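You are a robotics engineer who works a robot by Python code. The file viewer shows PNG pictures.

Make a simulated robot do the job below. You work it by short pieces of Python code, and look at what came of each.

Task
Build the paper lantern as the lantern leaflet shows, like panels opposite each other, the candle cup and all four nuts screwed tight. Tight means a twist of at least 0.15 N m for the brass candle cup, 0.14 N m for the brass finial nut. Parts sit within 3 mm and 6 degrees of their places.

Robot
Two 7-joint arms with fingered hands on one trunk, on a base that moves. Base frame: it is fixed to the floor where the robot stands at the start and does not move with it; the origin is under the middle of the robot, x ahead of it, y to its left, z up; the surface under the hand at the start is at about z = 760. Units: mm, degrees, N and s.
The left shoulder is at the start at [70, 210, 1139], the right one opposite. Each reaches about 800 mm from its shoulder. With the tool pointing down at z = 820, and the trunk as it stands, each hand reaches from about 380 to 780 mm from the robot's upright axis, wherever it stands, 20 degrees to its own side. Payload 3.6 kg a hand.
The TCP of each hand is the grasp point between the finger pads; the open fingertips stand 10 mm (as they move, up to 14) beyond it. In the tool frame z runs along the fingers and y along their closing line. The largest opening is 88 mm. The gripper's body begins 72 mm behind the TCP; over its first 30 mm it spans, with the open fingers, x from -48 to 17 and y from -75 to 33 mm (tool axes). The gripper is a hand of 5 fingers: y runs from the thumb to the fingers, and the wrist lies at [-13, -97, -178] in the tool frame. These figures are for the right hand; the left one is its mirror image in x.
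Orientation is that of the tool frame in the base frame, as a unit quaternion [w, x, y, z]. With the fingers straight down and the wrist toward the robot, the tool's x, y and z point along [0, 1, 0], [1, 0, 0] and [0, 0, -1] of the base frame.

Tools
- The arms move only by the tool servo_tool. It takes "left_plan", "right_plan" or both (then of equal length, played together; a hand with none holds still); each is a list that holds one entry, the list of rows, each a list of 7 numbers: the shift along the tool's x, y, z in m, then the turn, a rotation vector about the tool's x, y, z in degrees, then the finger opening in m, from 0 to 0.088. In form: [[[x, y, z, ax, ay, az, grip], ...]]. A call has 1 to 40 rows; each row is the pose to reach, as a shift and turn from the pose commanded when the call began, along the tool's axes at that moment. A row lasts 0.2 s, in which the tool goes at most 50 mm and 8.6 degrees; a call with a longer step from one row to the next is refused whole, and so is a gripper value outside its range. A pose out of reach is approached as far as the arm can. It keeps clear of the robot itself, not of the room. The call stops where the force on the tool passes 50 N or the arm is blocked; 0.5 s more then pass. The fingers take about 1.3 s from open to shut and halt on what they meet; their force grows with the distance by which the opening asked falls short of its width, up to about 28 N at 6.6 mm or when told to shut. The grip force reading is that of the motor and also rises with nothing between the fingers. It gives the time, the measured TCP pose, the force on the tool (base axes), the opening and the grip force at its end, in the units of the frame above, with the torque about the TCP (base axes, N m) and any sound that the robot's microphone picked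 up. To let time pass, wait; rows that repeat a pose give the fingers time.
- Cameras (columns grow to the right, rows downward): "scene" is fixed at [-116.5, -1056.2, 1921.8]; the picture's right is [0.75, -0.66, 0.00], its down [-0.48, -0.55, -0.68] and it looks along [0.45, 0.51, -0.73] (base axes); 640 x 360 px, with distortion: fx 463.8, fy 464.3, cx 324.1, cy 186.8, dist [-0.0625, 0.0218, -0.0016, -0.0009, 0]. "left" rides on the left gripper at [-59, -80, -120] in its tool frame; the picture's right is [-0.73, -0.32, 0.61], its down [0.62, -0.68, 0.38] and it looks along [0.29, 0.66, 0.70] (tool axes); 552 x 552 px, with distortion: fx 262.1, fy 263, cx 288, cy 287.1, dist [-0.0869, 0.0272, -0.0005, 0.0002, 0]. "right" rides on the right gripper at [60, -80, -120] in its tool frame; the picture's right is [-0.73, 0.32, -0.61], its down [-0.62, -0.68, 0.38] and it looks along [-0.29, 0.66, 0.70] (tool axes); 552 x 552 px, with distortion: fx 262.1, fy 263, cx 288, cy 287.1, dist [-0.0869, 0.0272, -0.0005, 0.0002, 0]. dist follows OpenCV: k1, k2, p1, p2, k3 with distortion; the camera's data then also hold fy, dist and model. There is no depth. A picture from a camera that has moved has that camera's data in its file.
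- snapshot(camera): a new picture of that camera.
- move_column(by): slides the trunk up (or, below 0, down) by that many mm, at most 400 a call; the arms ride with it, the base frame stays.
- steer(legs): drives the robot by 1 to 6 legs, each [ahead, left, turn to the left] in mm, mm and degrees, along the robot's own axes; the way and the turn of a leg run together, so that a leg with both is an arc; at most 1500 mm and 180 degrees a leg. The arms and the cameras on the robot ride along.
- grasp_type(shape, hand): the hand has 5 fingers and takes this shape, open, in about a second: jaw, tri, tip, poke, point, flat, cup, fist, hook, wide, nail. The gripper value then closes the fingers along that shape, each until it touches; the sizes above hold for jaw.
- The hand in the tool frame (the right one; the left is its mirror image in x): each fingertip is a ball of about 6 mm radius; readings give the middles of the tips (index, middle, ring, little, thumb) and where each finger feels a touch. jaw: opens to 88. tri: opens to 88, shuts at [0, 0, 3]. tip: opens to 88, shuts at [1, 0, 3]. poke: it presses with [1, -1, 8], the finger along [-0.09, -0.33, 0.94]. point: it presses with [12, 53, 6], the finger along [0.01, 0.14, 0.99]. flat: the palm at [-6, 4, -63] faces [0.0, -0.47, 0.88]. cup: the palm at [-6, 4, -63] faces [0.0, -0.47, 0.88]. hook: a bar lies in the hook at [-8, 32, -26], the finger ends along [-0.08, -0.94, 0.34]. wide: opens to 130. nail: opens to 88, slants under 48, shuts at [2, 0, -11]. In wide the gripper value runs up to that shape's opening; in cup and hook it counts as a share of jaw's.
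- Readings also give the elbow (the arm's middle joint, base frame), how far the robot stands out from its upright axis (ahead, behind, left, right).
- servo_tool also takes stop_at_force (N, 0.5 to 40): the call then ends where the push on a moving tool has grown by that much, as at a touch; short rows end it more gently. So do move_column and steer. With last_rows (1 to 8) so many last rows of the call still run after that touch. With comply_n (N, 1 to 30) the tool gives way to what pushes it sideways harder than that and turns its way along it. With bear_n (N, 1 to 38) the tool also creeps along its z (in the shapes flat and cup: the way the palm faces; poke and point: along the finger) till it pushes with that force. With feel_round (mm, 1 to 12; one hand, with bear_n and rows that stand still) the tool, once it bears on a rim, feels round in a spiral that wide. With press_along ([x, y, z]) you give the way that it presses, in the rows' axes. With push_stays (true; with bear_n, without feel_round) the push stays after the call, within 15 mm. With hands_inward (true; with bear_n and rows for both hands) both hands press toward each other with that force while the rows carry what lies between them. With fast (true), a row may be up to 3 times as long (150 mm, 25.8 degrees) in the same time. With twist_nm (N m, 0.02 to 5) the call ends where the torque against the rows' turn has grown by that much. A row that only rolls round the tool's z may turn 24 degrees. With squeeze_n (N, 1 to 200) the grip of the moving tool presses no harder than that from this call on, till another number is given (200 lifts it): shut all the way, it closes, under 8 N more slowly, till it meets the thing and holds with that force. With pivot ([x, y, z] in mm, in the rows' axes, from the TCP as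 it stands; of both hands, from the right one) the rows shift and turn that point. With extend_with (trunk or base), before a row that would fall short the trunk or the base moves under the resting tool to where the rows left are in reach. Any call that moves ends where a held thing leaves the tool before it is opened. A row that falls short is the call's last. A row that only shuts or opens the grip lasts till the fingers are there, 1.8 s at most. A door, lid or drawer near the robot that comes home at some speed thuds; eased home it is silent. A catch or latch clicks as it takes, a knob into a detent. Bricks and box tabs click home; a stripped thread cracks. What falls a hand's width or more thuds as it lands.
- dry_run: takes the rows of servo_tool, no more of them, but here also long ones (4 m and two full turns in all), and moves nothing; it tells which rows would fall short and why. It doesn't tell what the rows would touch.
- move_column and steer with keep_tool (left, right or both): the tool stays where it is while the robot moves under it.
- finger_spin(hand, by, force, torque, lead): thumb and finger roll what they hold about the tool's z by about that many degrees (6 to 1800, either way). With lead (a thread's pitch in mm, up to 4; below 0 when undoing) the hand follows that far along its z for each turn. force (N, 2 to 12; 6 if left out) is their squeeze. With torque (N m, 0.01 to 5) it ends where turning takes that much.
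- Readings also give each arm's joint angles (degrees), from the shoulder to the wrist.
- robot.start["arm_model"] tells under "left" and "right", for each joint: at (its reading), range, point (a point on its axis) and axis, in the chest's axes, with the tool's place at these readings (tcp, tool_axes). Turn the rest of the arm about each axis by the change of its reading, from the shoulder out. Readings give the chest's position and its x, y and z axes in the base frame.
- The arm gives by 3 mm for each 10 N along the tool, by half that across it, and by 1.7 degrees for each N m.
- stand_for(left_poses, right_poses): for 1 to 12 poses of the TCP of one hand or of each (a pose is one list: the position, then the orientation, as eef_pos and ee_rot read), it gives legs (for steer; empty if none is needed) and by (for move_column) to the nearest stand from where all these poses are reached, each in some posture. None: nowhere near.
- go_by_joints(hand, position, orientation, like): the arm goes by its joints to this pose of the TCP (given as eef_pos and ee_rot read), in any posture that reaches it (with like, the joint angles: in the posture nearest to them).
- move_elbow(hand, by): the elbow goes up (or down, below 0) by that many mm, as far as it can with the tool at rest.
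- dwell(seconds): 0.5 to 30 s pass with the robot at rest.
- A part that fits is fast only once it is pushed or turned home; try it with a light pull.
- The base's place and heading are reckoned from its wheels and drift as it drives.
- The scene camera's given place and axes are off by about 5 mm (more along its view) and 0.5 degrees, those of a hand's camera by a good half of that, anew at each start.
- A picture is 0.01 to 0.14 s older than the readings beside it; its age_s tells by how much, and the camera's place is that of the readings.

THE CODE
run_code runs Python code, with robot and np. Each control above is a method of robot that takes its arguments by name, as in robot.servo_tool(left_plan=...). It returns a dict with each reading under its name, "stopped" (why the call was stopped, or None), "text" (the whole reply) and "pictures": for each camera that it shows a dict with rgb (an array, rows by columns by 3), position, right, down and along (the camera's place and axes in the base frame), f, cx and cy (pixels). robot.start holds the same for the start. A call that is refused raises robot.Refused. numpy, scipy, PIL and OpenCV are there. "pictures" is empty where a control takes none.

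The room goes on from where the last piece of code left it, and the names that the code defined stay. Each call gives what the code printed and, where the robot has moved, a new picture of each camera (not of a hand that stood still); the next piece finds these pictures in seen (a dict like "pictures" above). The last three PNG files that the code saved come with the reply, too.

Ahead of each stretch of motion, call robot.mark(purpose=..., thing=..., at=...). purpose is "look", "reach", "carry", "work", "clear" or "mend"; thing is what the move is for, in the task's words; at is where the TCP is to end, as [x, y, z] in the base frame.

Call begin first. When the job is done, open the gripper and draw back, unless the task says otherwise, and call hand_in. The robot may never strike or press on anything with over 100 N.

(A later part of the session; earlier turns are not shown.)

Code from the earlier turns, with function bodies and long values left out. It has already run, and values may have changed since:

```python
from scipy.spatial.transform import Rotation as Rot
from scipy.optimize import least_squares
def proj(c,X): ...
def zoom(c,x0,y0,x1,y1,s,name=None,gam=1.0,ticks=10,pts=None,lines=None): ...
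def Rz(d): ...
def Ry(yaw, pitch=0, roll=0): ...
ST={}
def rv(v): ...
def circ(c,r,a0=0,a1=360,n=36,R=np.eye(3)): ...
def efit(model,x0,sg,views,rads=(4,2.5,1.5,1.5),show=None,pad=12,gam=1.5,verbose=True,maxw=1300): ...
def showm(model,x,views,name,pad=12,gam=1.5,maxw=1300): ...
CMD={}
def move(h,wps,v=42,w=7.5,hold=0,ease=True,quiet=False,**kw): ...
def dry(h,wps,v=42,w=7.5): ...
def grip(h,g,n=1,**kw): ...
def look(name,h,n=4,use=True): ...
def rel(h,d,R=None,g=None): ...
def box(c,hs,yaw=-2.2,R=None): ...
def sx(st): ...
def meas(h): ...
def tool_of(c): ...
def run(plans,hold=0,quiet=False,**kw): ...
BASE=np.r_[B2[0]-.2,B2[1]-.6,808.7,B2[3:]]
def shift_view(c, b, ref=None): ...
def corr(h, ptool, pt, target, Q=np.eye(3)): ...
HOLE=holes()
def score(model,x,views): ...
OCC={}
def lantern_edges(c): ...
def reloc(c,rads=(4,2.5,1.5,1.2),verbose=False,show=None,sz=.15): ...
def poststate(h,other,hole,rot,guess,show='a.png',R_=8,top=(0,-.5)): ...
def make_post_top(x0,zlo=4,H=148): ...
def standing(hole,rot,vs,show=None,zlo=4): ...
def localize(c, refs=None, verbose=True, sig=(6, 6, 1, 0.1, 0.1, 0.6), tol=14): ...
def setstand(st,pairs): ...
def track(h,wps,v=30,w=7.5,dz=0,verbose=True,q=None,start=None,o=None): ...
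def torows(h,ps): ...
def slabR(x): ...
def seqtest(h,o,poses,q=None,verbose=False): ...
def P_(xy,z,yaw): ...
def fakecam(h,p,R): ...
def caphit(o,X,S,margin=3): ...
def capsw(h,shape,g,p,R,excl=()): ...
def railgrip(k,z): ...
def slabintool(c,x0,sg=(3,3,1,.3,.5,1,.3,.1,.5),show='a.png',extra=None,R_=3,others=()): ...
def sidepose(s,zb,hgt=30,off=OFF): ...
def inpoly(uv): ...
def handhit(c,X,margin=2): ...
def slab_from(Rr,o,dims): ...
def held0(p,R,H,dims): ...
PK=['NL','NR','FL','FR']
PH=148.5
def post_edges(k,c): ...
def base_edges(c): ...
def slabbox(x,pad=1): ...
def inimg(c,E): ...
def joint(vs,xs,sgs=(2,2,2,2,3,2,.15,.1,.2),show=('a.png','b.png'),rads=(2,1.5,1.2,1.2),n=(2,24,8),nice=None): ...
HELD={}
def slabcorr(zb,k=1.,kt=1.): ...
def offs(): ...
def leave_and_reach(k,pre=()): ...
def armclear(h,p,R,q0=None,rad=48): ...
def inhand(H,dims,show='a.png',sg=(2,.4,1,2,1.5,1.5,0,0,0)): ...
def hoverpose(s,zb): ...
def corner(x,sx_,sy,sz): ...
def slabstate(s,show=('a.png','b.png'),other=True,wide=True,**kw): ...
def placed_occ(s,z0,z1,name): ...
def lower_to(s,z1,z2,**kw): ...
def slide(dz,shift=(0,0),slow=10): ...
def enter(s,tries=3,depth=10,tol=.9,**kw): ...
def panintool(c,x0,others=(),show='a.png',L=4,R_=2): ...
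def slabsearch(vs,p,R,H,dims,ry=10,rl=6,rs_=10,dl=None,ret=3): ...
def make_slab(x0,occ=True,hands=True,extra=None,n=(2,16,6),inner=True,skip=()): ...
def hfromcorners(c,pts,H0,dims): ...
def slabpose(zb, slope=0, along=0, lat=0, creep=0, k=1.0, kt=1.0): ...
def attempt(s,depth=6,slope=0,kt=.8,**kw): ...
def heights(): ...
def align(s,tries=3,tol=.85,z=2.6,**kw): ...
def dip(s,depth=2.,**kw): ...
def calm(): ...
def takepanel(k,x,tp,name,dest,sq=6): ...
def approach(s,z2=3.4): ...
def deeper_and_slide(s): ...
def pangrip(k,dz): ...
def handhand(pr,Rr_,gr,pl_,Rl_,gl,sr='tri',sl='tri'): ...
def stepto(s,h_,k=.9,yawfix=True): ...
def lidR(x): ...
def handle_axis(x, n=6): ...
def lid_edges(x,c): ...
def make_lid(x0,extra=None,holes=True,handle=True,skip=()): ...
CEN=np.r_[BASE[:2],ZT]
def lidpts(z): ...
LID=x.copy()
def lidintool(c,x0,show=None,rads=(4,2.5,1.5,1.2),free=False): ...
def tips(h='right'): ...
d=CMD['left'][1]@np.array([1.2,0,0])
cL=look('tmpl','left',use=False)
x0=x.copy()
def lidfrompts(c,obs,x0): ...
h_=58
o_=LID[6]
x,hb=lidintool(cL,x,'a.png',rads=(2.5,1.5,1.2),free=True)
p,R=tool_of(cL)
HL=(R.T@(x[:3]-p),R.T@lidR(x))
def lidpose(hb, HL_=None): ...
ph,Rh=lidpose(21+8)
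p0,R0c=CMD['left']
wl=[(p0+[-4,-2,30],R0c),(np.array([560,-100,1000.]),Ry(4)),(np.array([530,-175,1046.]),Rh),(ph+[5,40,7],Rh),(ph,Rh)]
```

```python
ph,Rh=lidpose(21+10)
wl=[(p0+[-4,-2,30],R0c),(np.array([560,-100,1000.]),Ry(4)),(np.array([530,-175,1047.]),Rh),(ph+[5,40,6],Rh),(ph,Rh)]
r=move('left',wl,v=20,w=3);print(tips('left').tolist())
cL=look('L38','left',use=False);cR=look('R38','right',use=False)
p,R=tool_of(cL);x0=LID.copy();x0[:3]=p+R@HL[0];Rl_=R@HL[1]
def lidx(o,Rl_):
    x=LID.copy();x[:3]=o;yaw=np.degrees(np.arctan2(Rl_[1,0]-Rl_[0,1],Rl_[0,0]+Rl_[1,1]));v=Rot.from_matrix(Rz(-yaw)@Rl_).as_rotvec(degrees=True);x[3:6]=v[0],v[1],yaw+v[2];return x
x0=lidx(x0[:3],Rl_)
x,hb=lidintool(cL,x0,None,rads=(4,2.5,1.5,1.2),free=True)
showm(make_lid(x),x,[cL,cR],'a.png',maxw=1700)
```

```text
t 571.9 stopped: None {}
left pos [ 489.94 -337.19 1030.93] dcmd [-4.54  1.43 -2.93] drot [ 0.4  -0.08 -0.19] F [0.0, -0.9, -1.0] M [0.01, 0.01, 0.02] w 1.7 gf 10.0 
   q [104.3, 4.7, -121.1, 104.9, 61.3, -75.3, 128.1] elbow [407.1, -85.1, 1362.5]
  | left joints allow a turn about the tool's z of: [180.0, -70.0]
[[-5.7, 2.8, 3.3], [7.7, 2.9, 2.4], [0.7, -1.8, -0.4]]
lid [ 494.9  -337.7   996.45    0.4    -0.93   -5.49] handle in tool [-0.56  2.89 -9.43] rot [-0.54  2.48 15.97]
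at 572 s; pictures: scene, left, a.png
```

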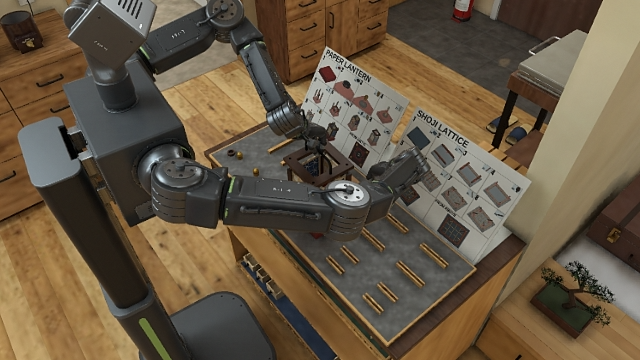

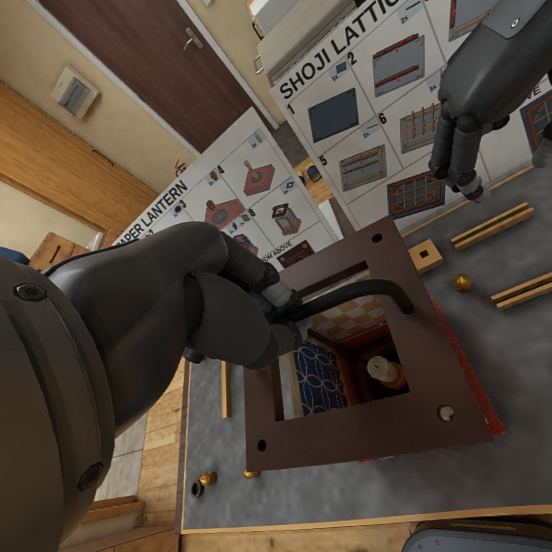

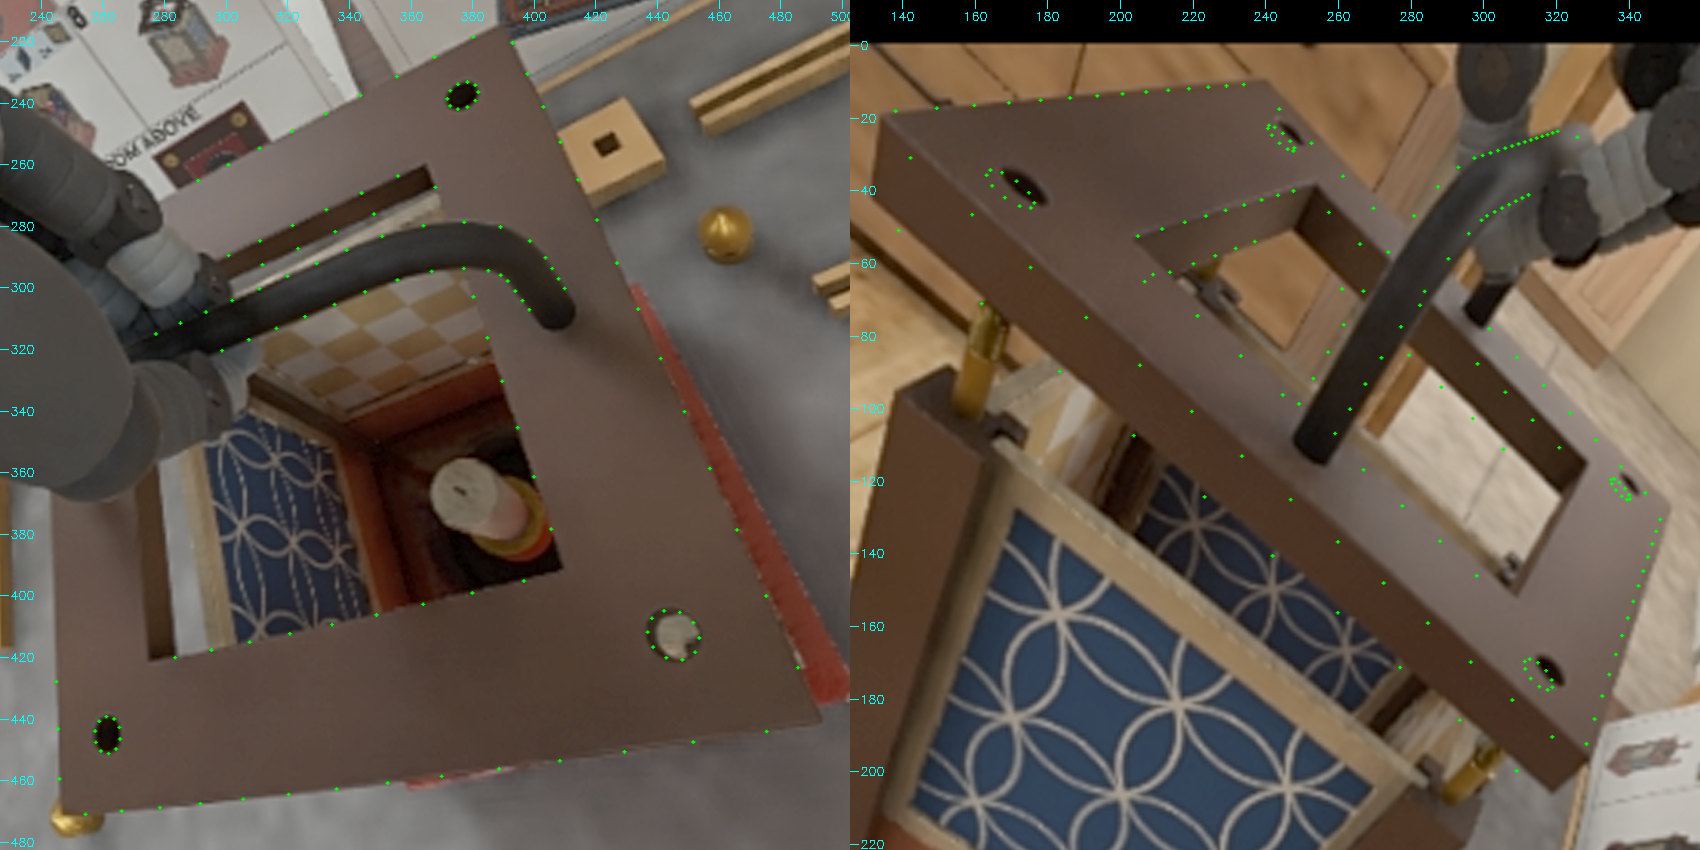

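```python
def lidboxes(x,pad=1.5):
    R=lidR(x);ho,hi_,th=x[6:9];m=(ho+hi_)/2;w=(ho-hi_)/2+pad;B={}
    for i,(a,b) in enumerate([(1,0),(-1,0),(0,1),(0,-1)]):
        B['lid%d'%i]=box(x[:3]+R@[a*m,b*m,-th/2],[w if a else ho+pad,w if b else ho+pad,th/2+pad],R=R)
    for s in(-1,1): B['leg%d'%s]=box(x[:3]+R@[0,s*57,22],[5,7,24],R=R)
    B['bar']=box(x[:3]+R@[0,0,x[10]],[5,55,5],R=R)
    return B
LK=['lid0','lid1','lid2','lid3','leg-1','leg1','bar']
def lidjoint(vs,x0,sgl=(3,3,3,2,2,2),show='a.png',rads=(3.5,2.5,1.5,1.2),sgt=.3):
    OCC.update(lidboxes(x0));Es={id(c):([inimg(c,post_edges(k,c)) for k in PK],inimg(c,base_edges(c))) for c in vs}
    ml=make_lid(x0,skip=LK);idx={id(c):i for i,c in enumerate(vs)}
    def m(x,c):
        ps,be=Es[id(c)];out=[ml(np.r_[x[:6],x0[6:]],c)]
        for j,E in enumerate(ps):
            E=E.copy();E[:,:2]+=np.outer((E[:,2]-BASE[2])/PH,x[6+2*j:8+2*j]);out.append(E)
        E=np.vstack(out+[be]);d=x[14+6*idx[id(c)]:20+6*idx[id(c)]];Q=rv(d[3:]);o=BASE[:3]+[0,0,150]
        return np.c_[(E[:,:3]-o)@Q.T+o+d[:3],E[:,3:]@Q.T]
    xx=np.r_[x0[:6],np.zeros(8),np.zeros(6*len(vs))];sg=np.r_[sgl,[sgt]*8,[2,2,1.5,.3,.3,.4]*len(vs)]
    x=efit(m,xx,sg,vs,rads=rads,verbose=False)
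    if show: showm(m,x,vs,show,maxw=1800)
    for k in LK: OCC.pop(k)
    return x
def lidstate(show='a.png',**kw):
    global HL
    cL=look('tmpl','left',use=False);cR=look('tmpr','right',use=False)
    p,R=tool_of(cL);x0=lidx(p+R@HL[0],R@HL[1])
    x1,hb=lidintool(cL,x0,None,rads=(7,4,2.5,1.5,1.2),free=True);HL=(R.T@(x1[:3]-p),R.T@lidR(x1));sc=score(make_lid(x1),x1,[cL])
    OCC.update(lidboxes(x1));cR=reloc(cR);[OCC.pop(k) for k in LK]
    x2=efit(make_lid(x1),x1,(4,4,3,.6,.6,.6)+(0,)*9,[cR],rads=(7,4,2.5),verbose=False)
    cL2=shift_view(cL,np.r_[x1[:3],x1[5]],np.r_[x2[:3],x2[5]])
    X=lidjoint([cL2,cR],x2,show=show,**kw);x=np.r_[X[:6],LID[6:]];Rl_=lidR(x)
    offs_={}
    for j,k in enumerate(PK):
        s=Rz(BASE[3]).T@(HOLE[k]-BASE[:3]);hole=x[:3]+Rl_@[np.sign(s[0])*58,np.sign(s[1])*58,-x[8]]
        offs_[k]=hole-(HOLE[k]+np.r_[X[6+2*j:8+2*j]*1.14,PH+21])
    print('score %.2f lid'%sc,x[:6],'vs centre',x[:3]-CEN,'tops',X[6:14].round(1),'cam',X[14:].round(1));print({k:v.round(1).tolist() for k,v in offs_.items()})
    pm,Rm=meas('left');HELD.update(lx=x,lp=x[:3]-Rm@HL[0],lo=offs_,vs=[cL2,cR]);return x
x=lidstate()
```

```text
lid [ 494.91 -337.69  996.43    0.4    -0.93   -5.49] handle in tool [-0.55  2.9  -9.41] rot [-0.54  2.48 15.97]
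score 5.79 lid [ 496.77 -335.89  995.42    0.79   -1.11   -5.43] vs centre [-0.17  2.5  38.22] tops [-0.1 -0.  -0.   0.  -0.  -0.2  0.2  0.1] cam [-0.2 -1.9  2.8 -0.3  0.1 -0.  -0.2 -1.5  2.7 -0.   0.  -0. ]
{'NL': [3.6, 5.6, 6.6], 'NR': [-2.8, 6.1, 5.0], 'FL': [3.0, -0.6, 8.8], 'FR': [-3.7, -0.4, 7.2]}
at 572 s; pictures: a.png
```

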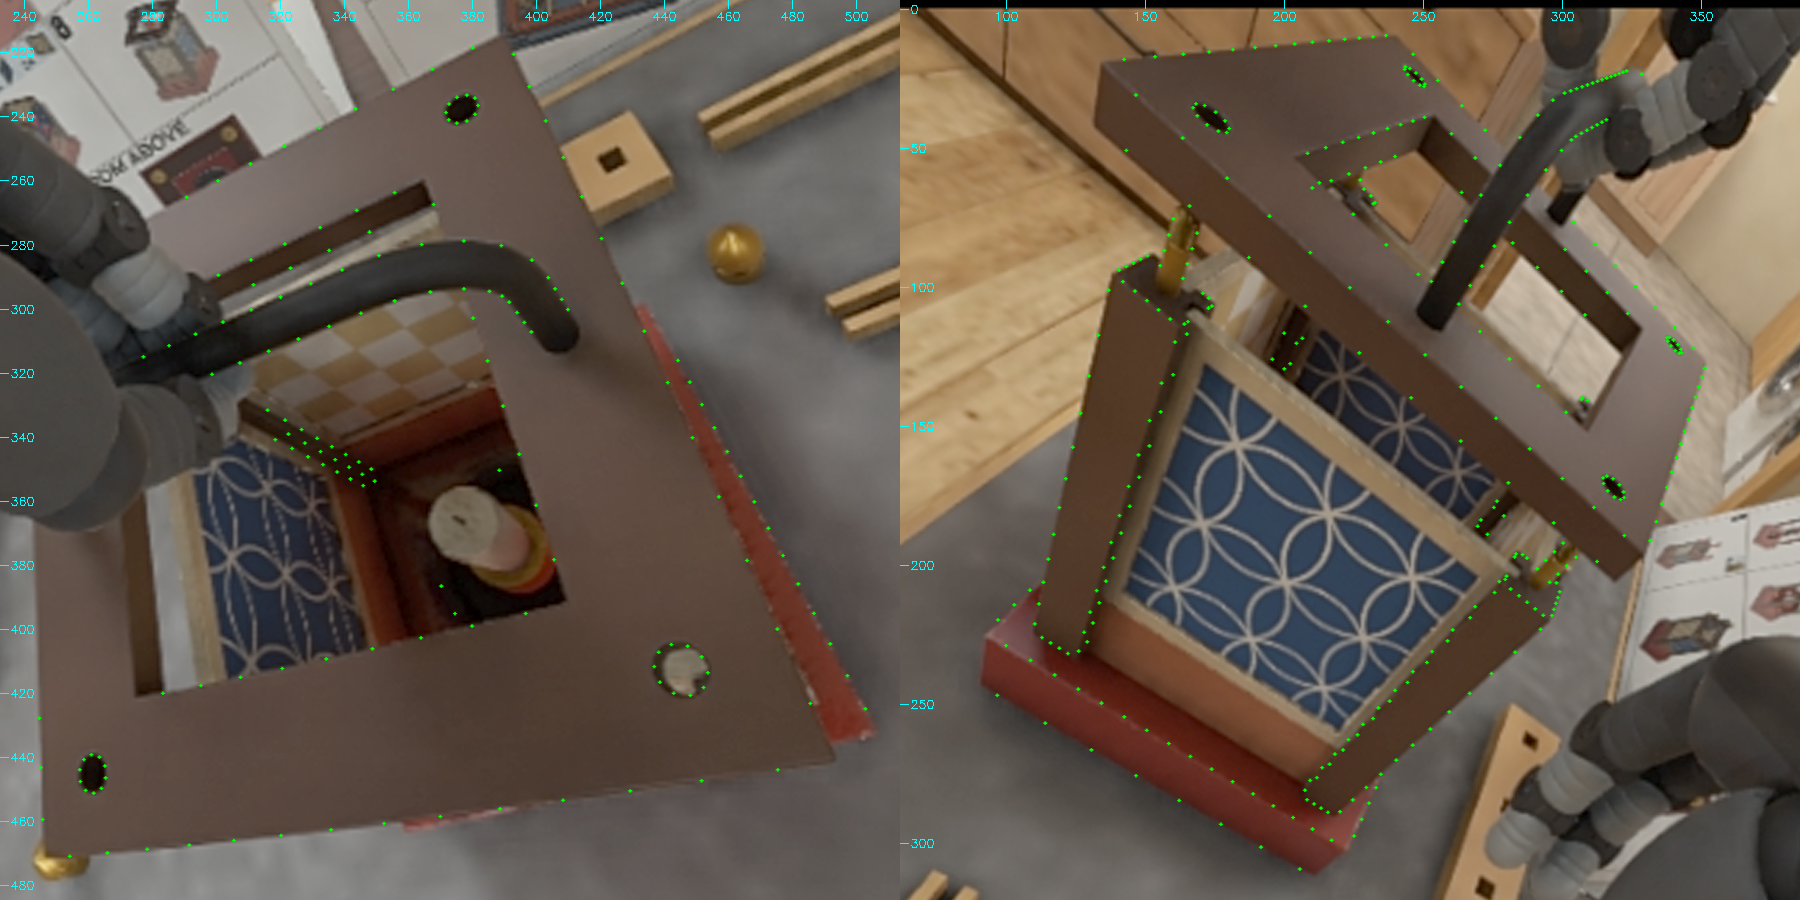

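```python
def lidcorr(hb,k=1.,kt=.8,ky=1.):
    x=HELD['lx'];v=Rot.from_matrix(Rz(BASE[3])@lidR(x).T).as_rotvec(degrees=True);Q=rv(v*[kt,kt,ky])
    o=np.mean(list(HELD['lo'].values()),0);pt=x[:3]-lidR(x)[:,2]*x[8]
    return corr('left',HELD['lp'],pt,pt-o*[k,k,1]+[0,0,hb],Q)
t=lidcorr(3.5);print(t[0]-CMD['left'][0])
r=move('left',[t],v=2.5,w=1.5,ease=False,stop_at_force=2);print(tips('left').tolist())
x=lidstate()
```

```text
[ 0.73 -2.4  -3.36]
t 573.1 stopped: None {}
left pos [ 493.35 -341.98 1028.73] dcmd [-1.86 -0.97 -1.77] drot [ 0.65 -0.22 -0.29] F [0.2, -0.7, -1.7] M [0.0, 0.01, 0.0] w 1.7 gf 9.5 
   q [103.1, 3.8, -120.4, 102.6, 62.9, -76.3, 129.1] elbow [406.8, -90.1, 1355.9]
  | left joints allow a turn about the tool's z of: [90.0, -60.0]
[[-5.7, 2.8, 3.3], [7.7, 2.9, 2.4], [0.7, -1.8, -0.4]]
lid [ 495.39 -339.92  994.49   -0.23    0.04   -2.75] handle in tool [-0.52  2.85 -9.53] rot [-0.48  2.33 16.41]
score 5.98 lid [ 498.2  -339.75  992.08    0.27   -0.3    -2.81] vs centre [ 1.26 -1.37 34.88] tops [ 0.4 -0.  -0.1 -0.1  0.1 -0.   0.3  0.1] cam [ 0.4 -1.8  2.8 -0.4  0.3  0.   0.5 -1.3  2.7 -0.1  0.  -0. ]
{'NL': [1.6, -0.8, 3.5], 'NR': [1.0, -0.6, 3.0], 'FL': [1.7, -1.9, 4.2], 'FR': [0.3, -1.9, 3.6]}
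at 573 s; pictures: scene, left, a.png
```

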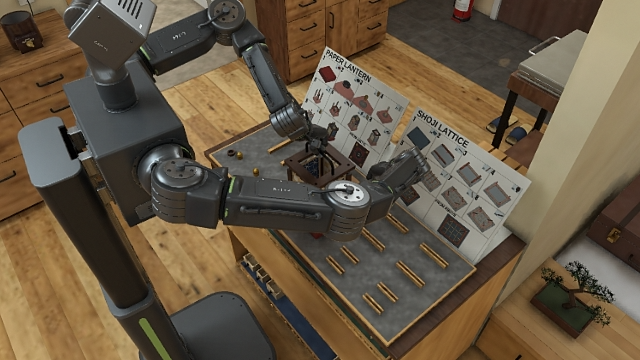

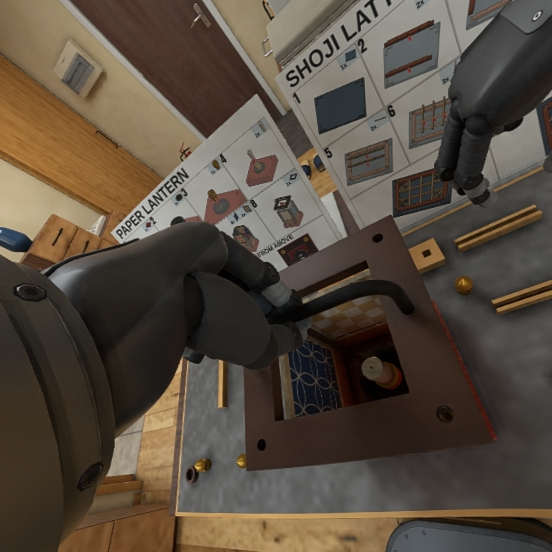

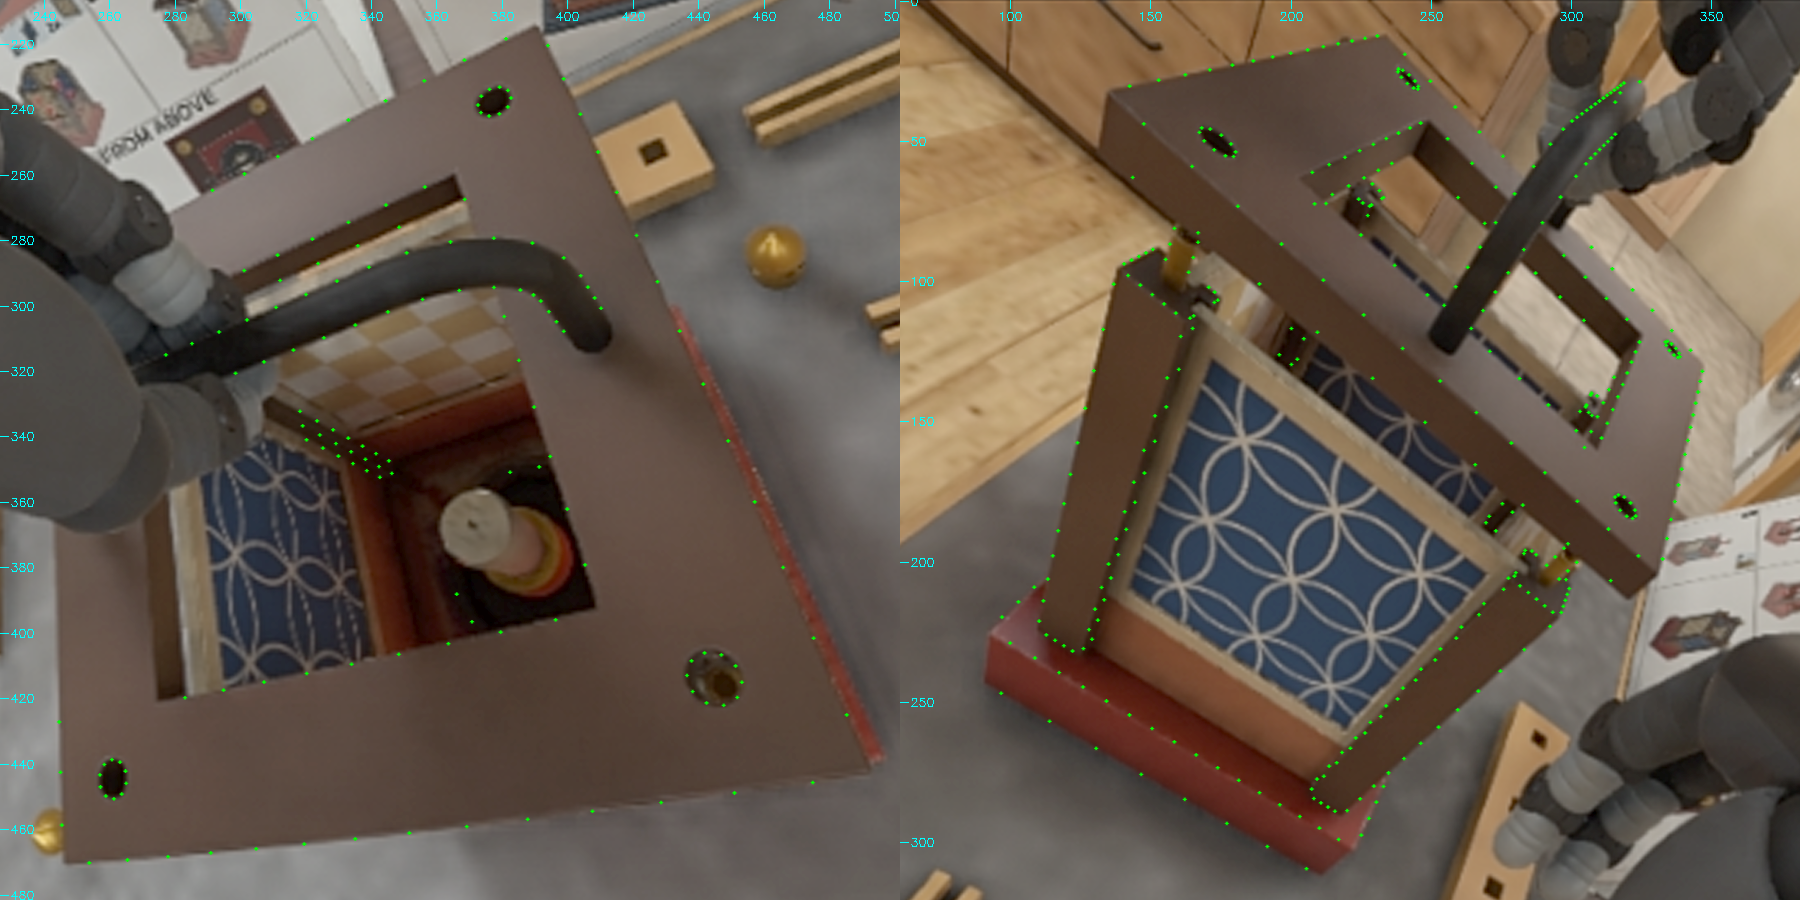

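```python
def nrcheck(name='b.png'):
    cL=HELD['vs'][0];x=HELD['lx'];m=make_lid(x);x1=efit(m,x,(3,3,3,1,1,1)+(0,)*9,[cL],rads=(4,2.5,1.5,1.2),verbose=False);R=lidR(x1)
    hb=x1[:3]+R@[-58,-58,-x1[8]];tip=hb-HELD['lo']['NR'];u=proj(cL,hb)
    zoom(cL,u[0]-16,u[1]-16,u[0]+16,u[1]+16,28,name,2.2,5,pts=proj(cL,tip[None]),lines=[proj(cL,circ(hb,3.65,0,359.9,40,R)[:,:3]),proj(cL,circ(tip-[0,0,1.5],2.6,0,359.9,40)[:,:3])])
nrcheck()
```

```text
at 573 s; pictures: b.png
```

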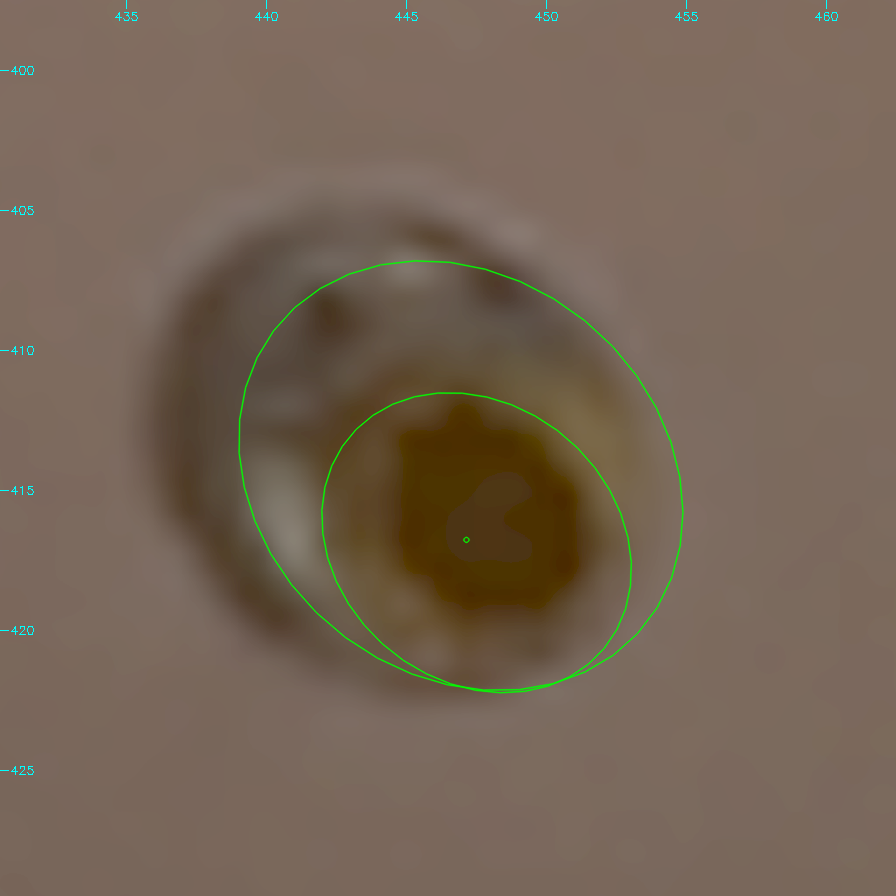

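```python
t=lidcorr(1.2,k=.75,kt=.5,ky=.9);print(t[0]-CMD['left'][0])
r=move('left',[t],v=3,w=1.5,ease=False,stop_at_force=2);print(tips('left').tolist())
x=lidstate();nrcheck()
O=np.array(list(HELD['lo'].values()))
if np.linalg.norm(O[:,:2],axis=1).max()<1.3:
    t=lidcorr(-3.5,k=.5,kt=0,ky=0)
    r=move('left',[t],v=2.5,w=1.5,ease=False,stop_at_force=2);print(tips('left').tolist())
    x=lidstate();nrcheck()
```

```text
[-0.72  1.04 -2.37]
t 573.7 stopped: None {}
left pos [ 493.05 -339.28 1026.23] dcmd [-1.44  0.69 -1.9 ] drot [ 0.33 -0.   -0.23] F [-0.2, 0.6, -2.4] M [-0.01, -0.01, -0.02] w 1.7 gf 9.4 
   q [102.8, 4.1, -120.4, 102.5, 63.0, -76.2, 129.4] elbow [409.8, -88.5, 1355.5]
  | left joints allow a turn about the tool's z of: [90.0, -60.0]
[[-5.7, 2.8, 3.3], [7.7, 2.9, 2.4], [0.7, -1.8, -0.4]]
lid [ 496.83 -338.52  990.52   -0.23   -0.37   -1.93] handle in tool [-0.54  2.88 -9.42] rot [-1.11  2.52 16.2 ]
score 5.81 lid [ 498.23 -338.66  990.03    0.16   -0.46   -2.09] vs centre [ 1.28 -0.27 32.83] tops [ 0.2 -0.1 -0.1 -0.   0.  -0.   0.3 -0. ] cam [ 0.4 -1.7  2.7 -0.4  0.1 -0.1  0.5 -1.3  2.6 -0.1 -0.  -0.1]
{'NL': [1.0, -0.4, 1.2], 'NR': [1.7, -0.3, 0.9], 'FL': [1.1, -0.1, 2.2], 'FR': [1.2, -0.0, 1.8]}
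at 574 s; pictures: scene, a.png, b.png
```

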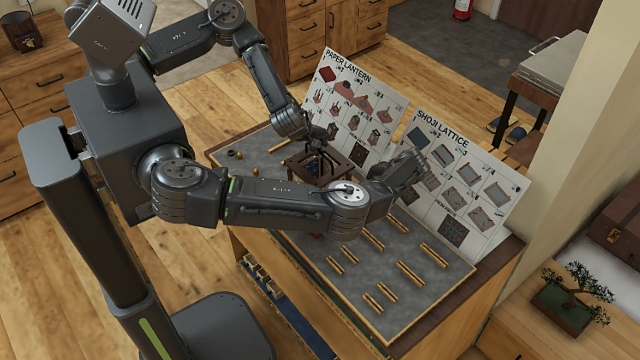

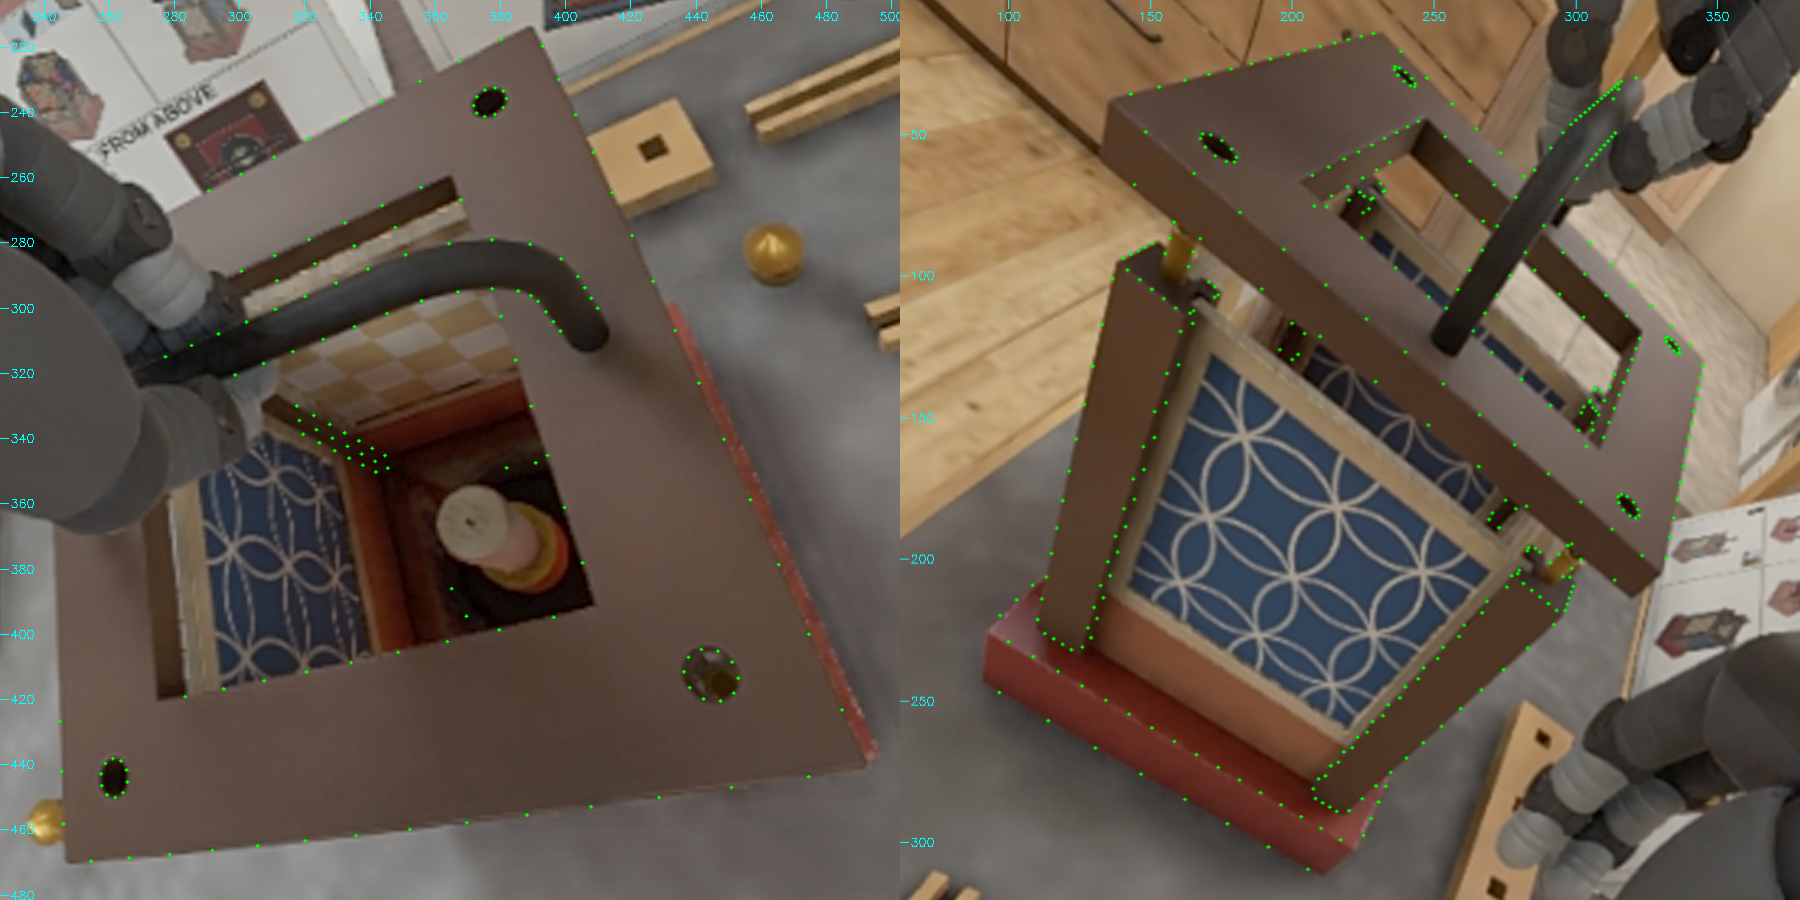

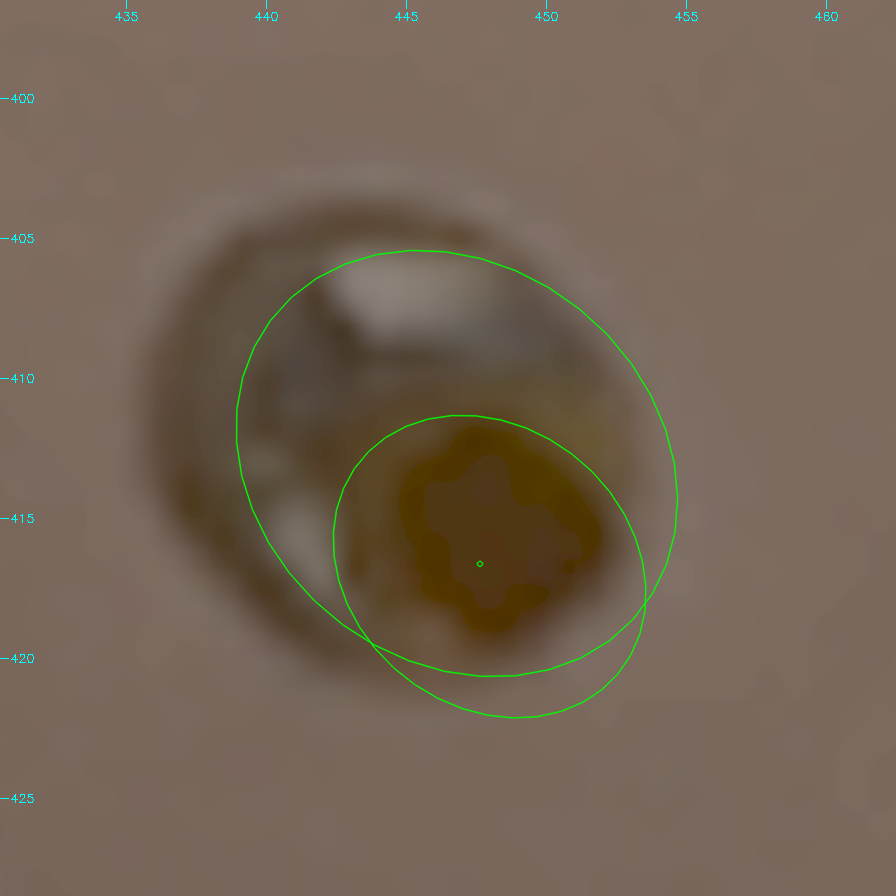

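```python
t1=lidcorr(.6,k=.9,kt=0,ky=0);t2=lidcorr(-3.5,k=.9,kt=0,ky=0)
r=run({'left':[t1+(0,),((t1[0]+t2[0])/2,t2[1],0),t2+(0,)]},stop_at_force=2);print(tips('left').tolist())
x=lidstate();nrcheck()
```

```text
t 574.8 stopped: None {}
left pos [ 492.15 -339.98 1019.83] dcmd [-1.22 -0.19 -3.27] drot [ 0.4   0.09 -0.24] F [0.1, -0.1, -1.8] M [0.03, -0.01, 0.01] w 1.7 gf 9.9 
   q [102.0, 3.9, -120.8, 102.4, 62.3, -76.1, 130.0] elbow [410.5, -88.0, 1350.0]
  | left joints allow a turn about the tool's z of: [90.0, -60.0]
[[-5.7, 2.8, 3.3], [7.7, 2.9, 2.4], [0.7, -1.8, -0.4]]
lid [ 494.21 -339.35  984.94   -0.19   -0.25   -2.11] handle in tool [-0.57  2.88 -9.45] rot [-1.07  2.68 16.37]
score 5.82 lid [ 496.4  -338.46  983.68    0.31   -0.36   -2.03] vs centre [-0.55 -0.07 26.48] tops [ 0.3 -0.1 -0.  -0.  -0.1 -0.   0.3  0. ] cam [ 0.5 -1.6  2.7 -0.4  0.1  0.   0.4 -1.2  2.6 -0.1  0.   0. ]
{'NL': [-1.0, -0.2, -4.9], 'NR': [-0.2, -0.2, -5.5], 'FL': [-0.6, 0.2, -4.1], 'FR': [-0.6, 0.2, -4.8]}
at 575 s; pictures: scene, left, a.png, b.png
```

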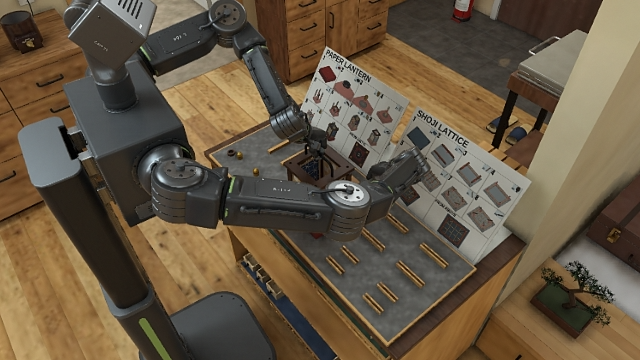

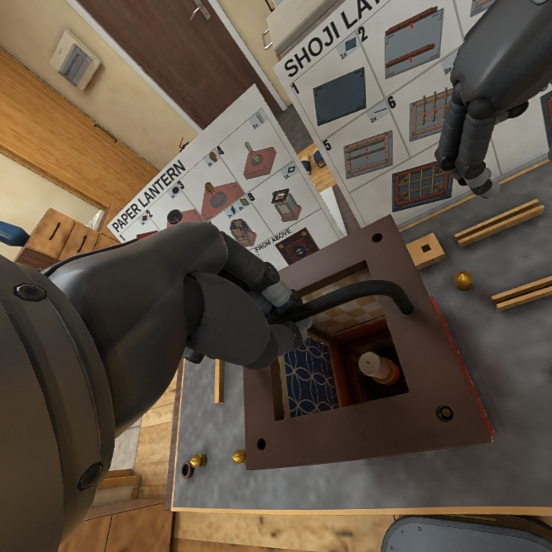

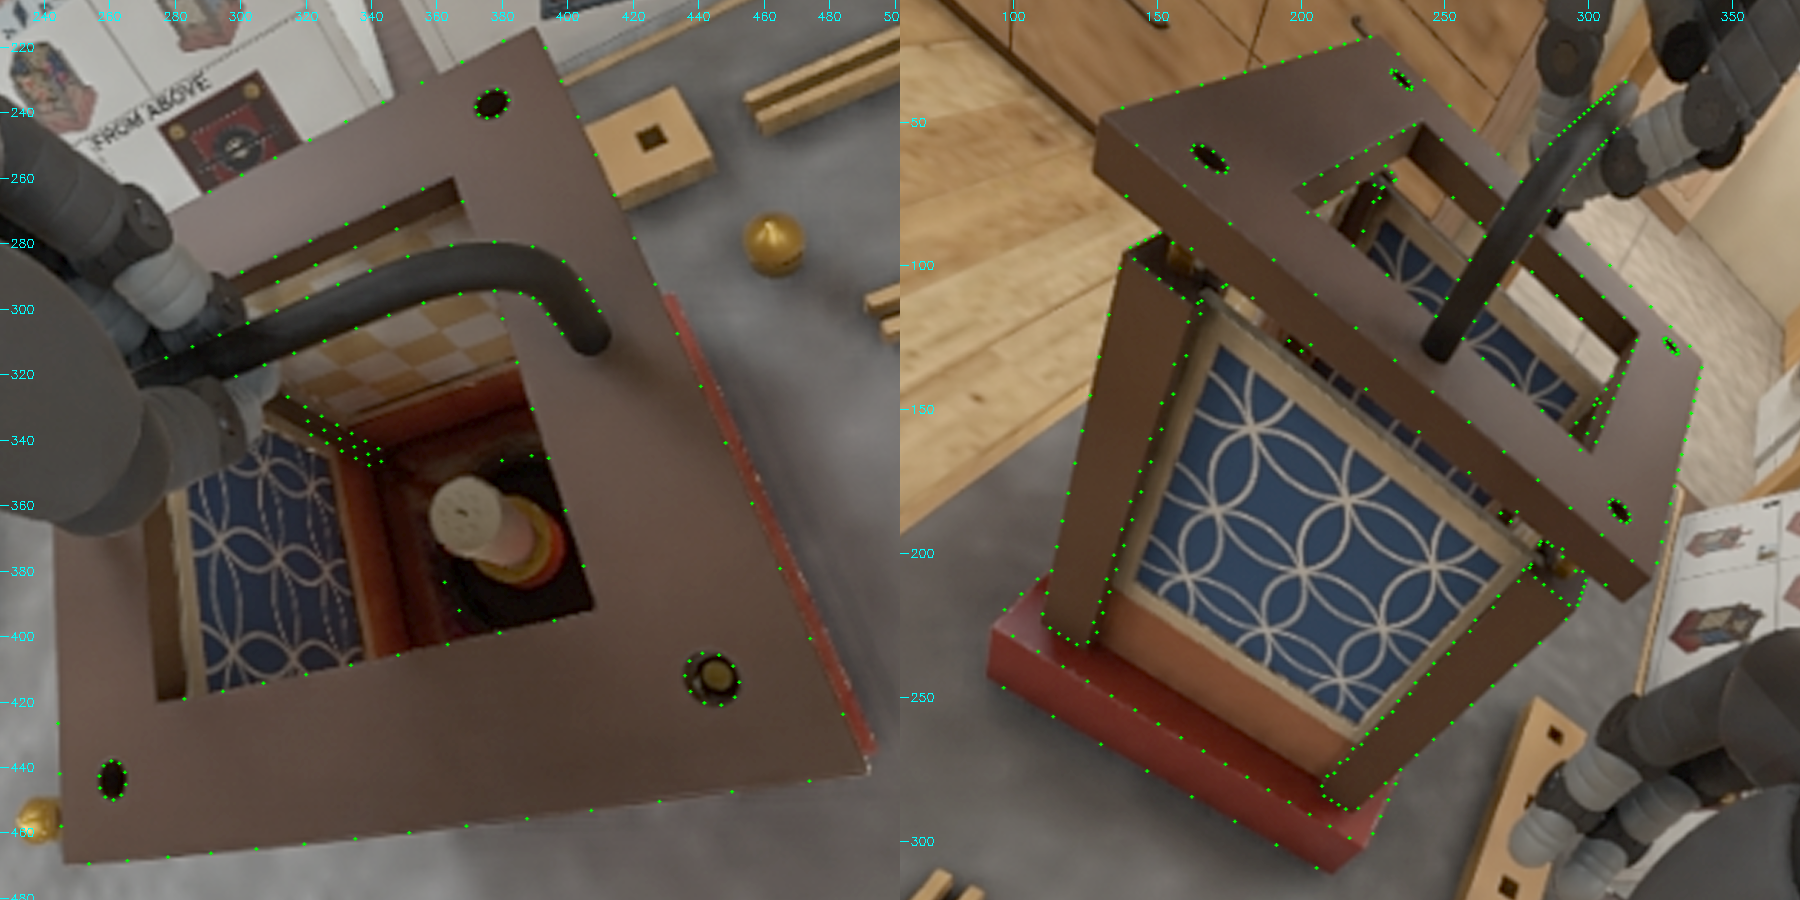

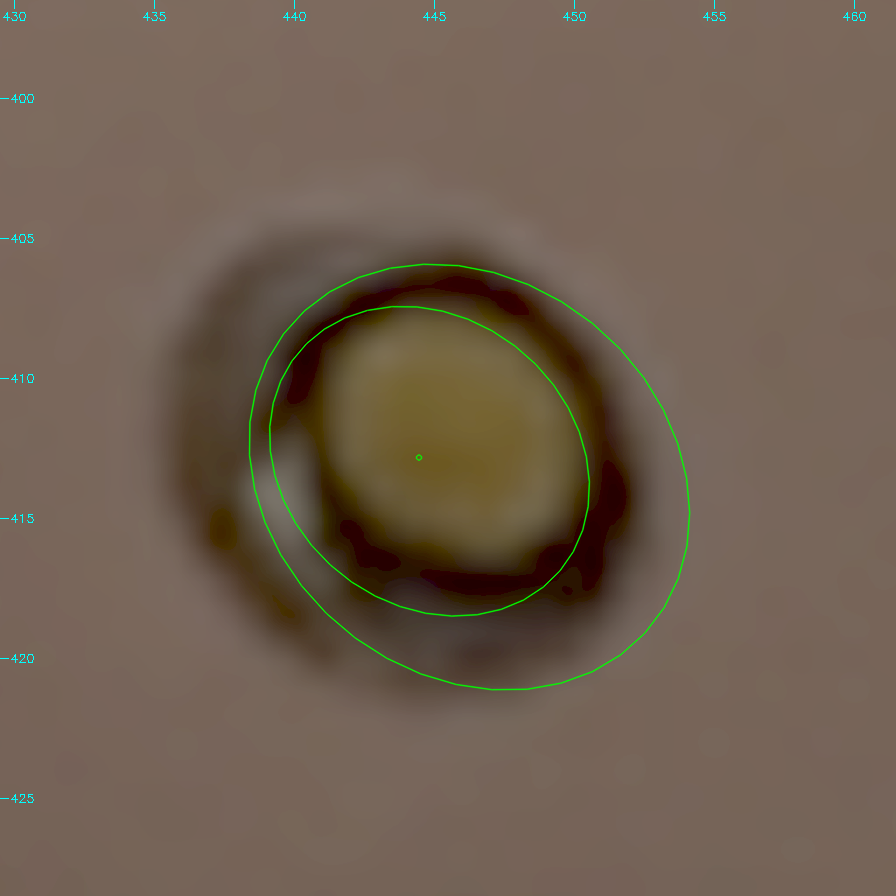

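```python
r=move('left',[rel('left',[.3,0,-12])],v=3.5,ease=False,stop_at_force=3)
if not r['stopped']: r=move('left',[rel('left',[0,0,-5.5])],v=1.9,ease=False,stop_at_force=2.5)
print(tips('left').tolist());x=lidstate()
zoom(HELD['vs'][1],110,40,350,250,5,'b.png',1.5,20)
```

```text
t 576.2 stopped: None {}
left pos [ 492.25 -340.28 1008.03] dcmd [-1.41 -0.49 -3.07] drot [ 0.4   0.09 -0.24] F [1.3, 0.1, -1.4] M [0.0, 0.04, 0.0] w 1.7 gf 9.7 
   q [100.5, 3.4, -121.6, 101.4, 60.9, -75.6, 130.5] elbow [413.2, -93.6, 1339.1]
  | left joints allow a turn about the tool's z of: [180.0, -70.0]
t 577.3 stopped: None {}
left pos [ 492.35 -339.88 1002.53] dcmd [-1.31 -0.09 -3.07] drot [ 0.4   0.08 -0.33] F [-0.8, 0.7, -0.1] M [0.0, -0.03, 0.0] w 1.7 gf 10.1 
   q [100.6, 2.8, -122.5, 101.0, 60.9, -74.8, 131.1] elbow [409.2, -94.8, 1340.3]
  | left joints allow a turn about the tool's z of: [180.0, -70.0]
[[-5.5, 2.2, 2.1], [7.7, 2.9, 2.4], [0.7, -1.8, -0.4]]
lid [ 495.09 -341.37  971.48   -0.29    0.01   -2.21] handle in tool [ -0.82   2.72 -13.18] rot [-0.78  2.56 16.38]
score 5.39 lid [ 497.07 -339.67  969.95    0.05    0.     -2.27] vs centre [ 0.13 -1.29 12.75] tops [-0.1  0.1 -0.1 -0.  -0.2 -0.   0.4  0. ] cam [ 0.3 -1.5  2.3 -0.4 -0.   0.   0.3 -1.4  2.3 -0.  -0.1  0. ]
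{'NL': [0.3, -1.4, -18.5], 'NR': [0.3, -1.2, -18.6], 'FL': [0.3, -1.3, -18.5], 'FR': [-0.4, -1.3, -18.6]}
at 577 s; pictures: scene, left, a.png, b.png
```

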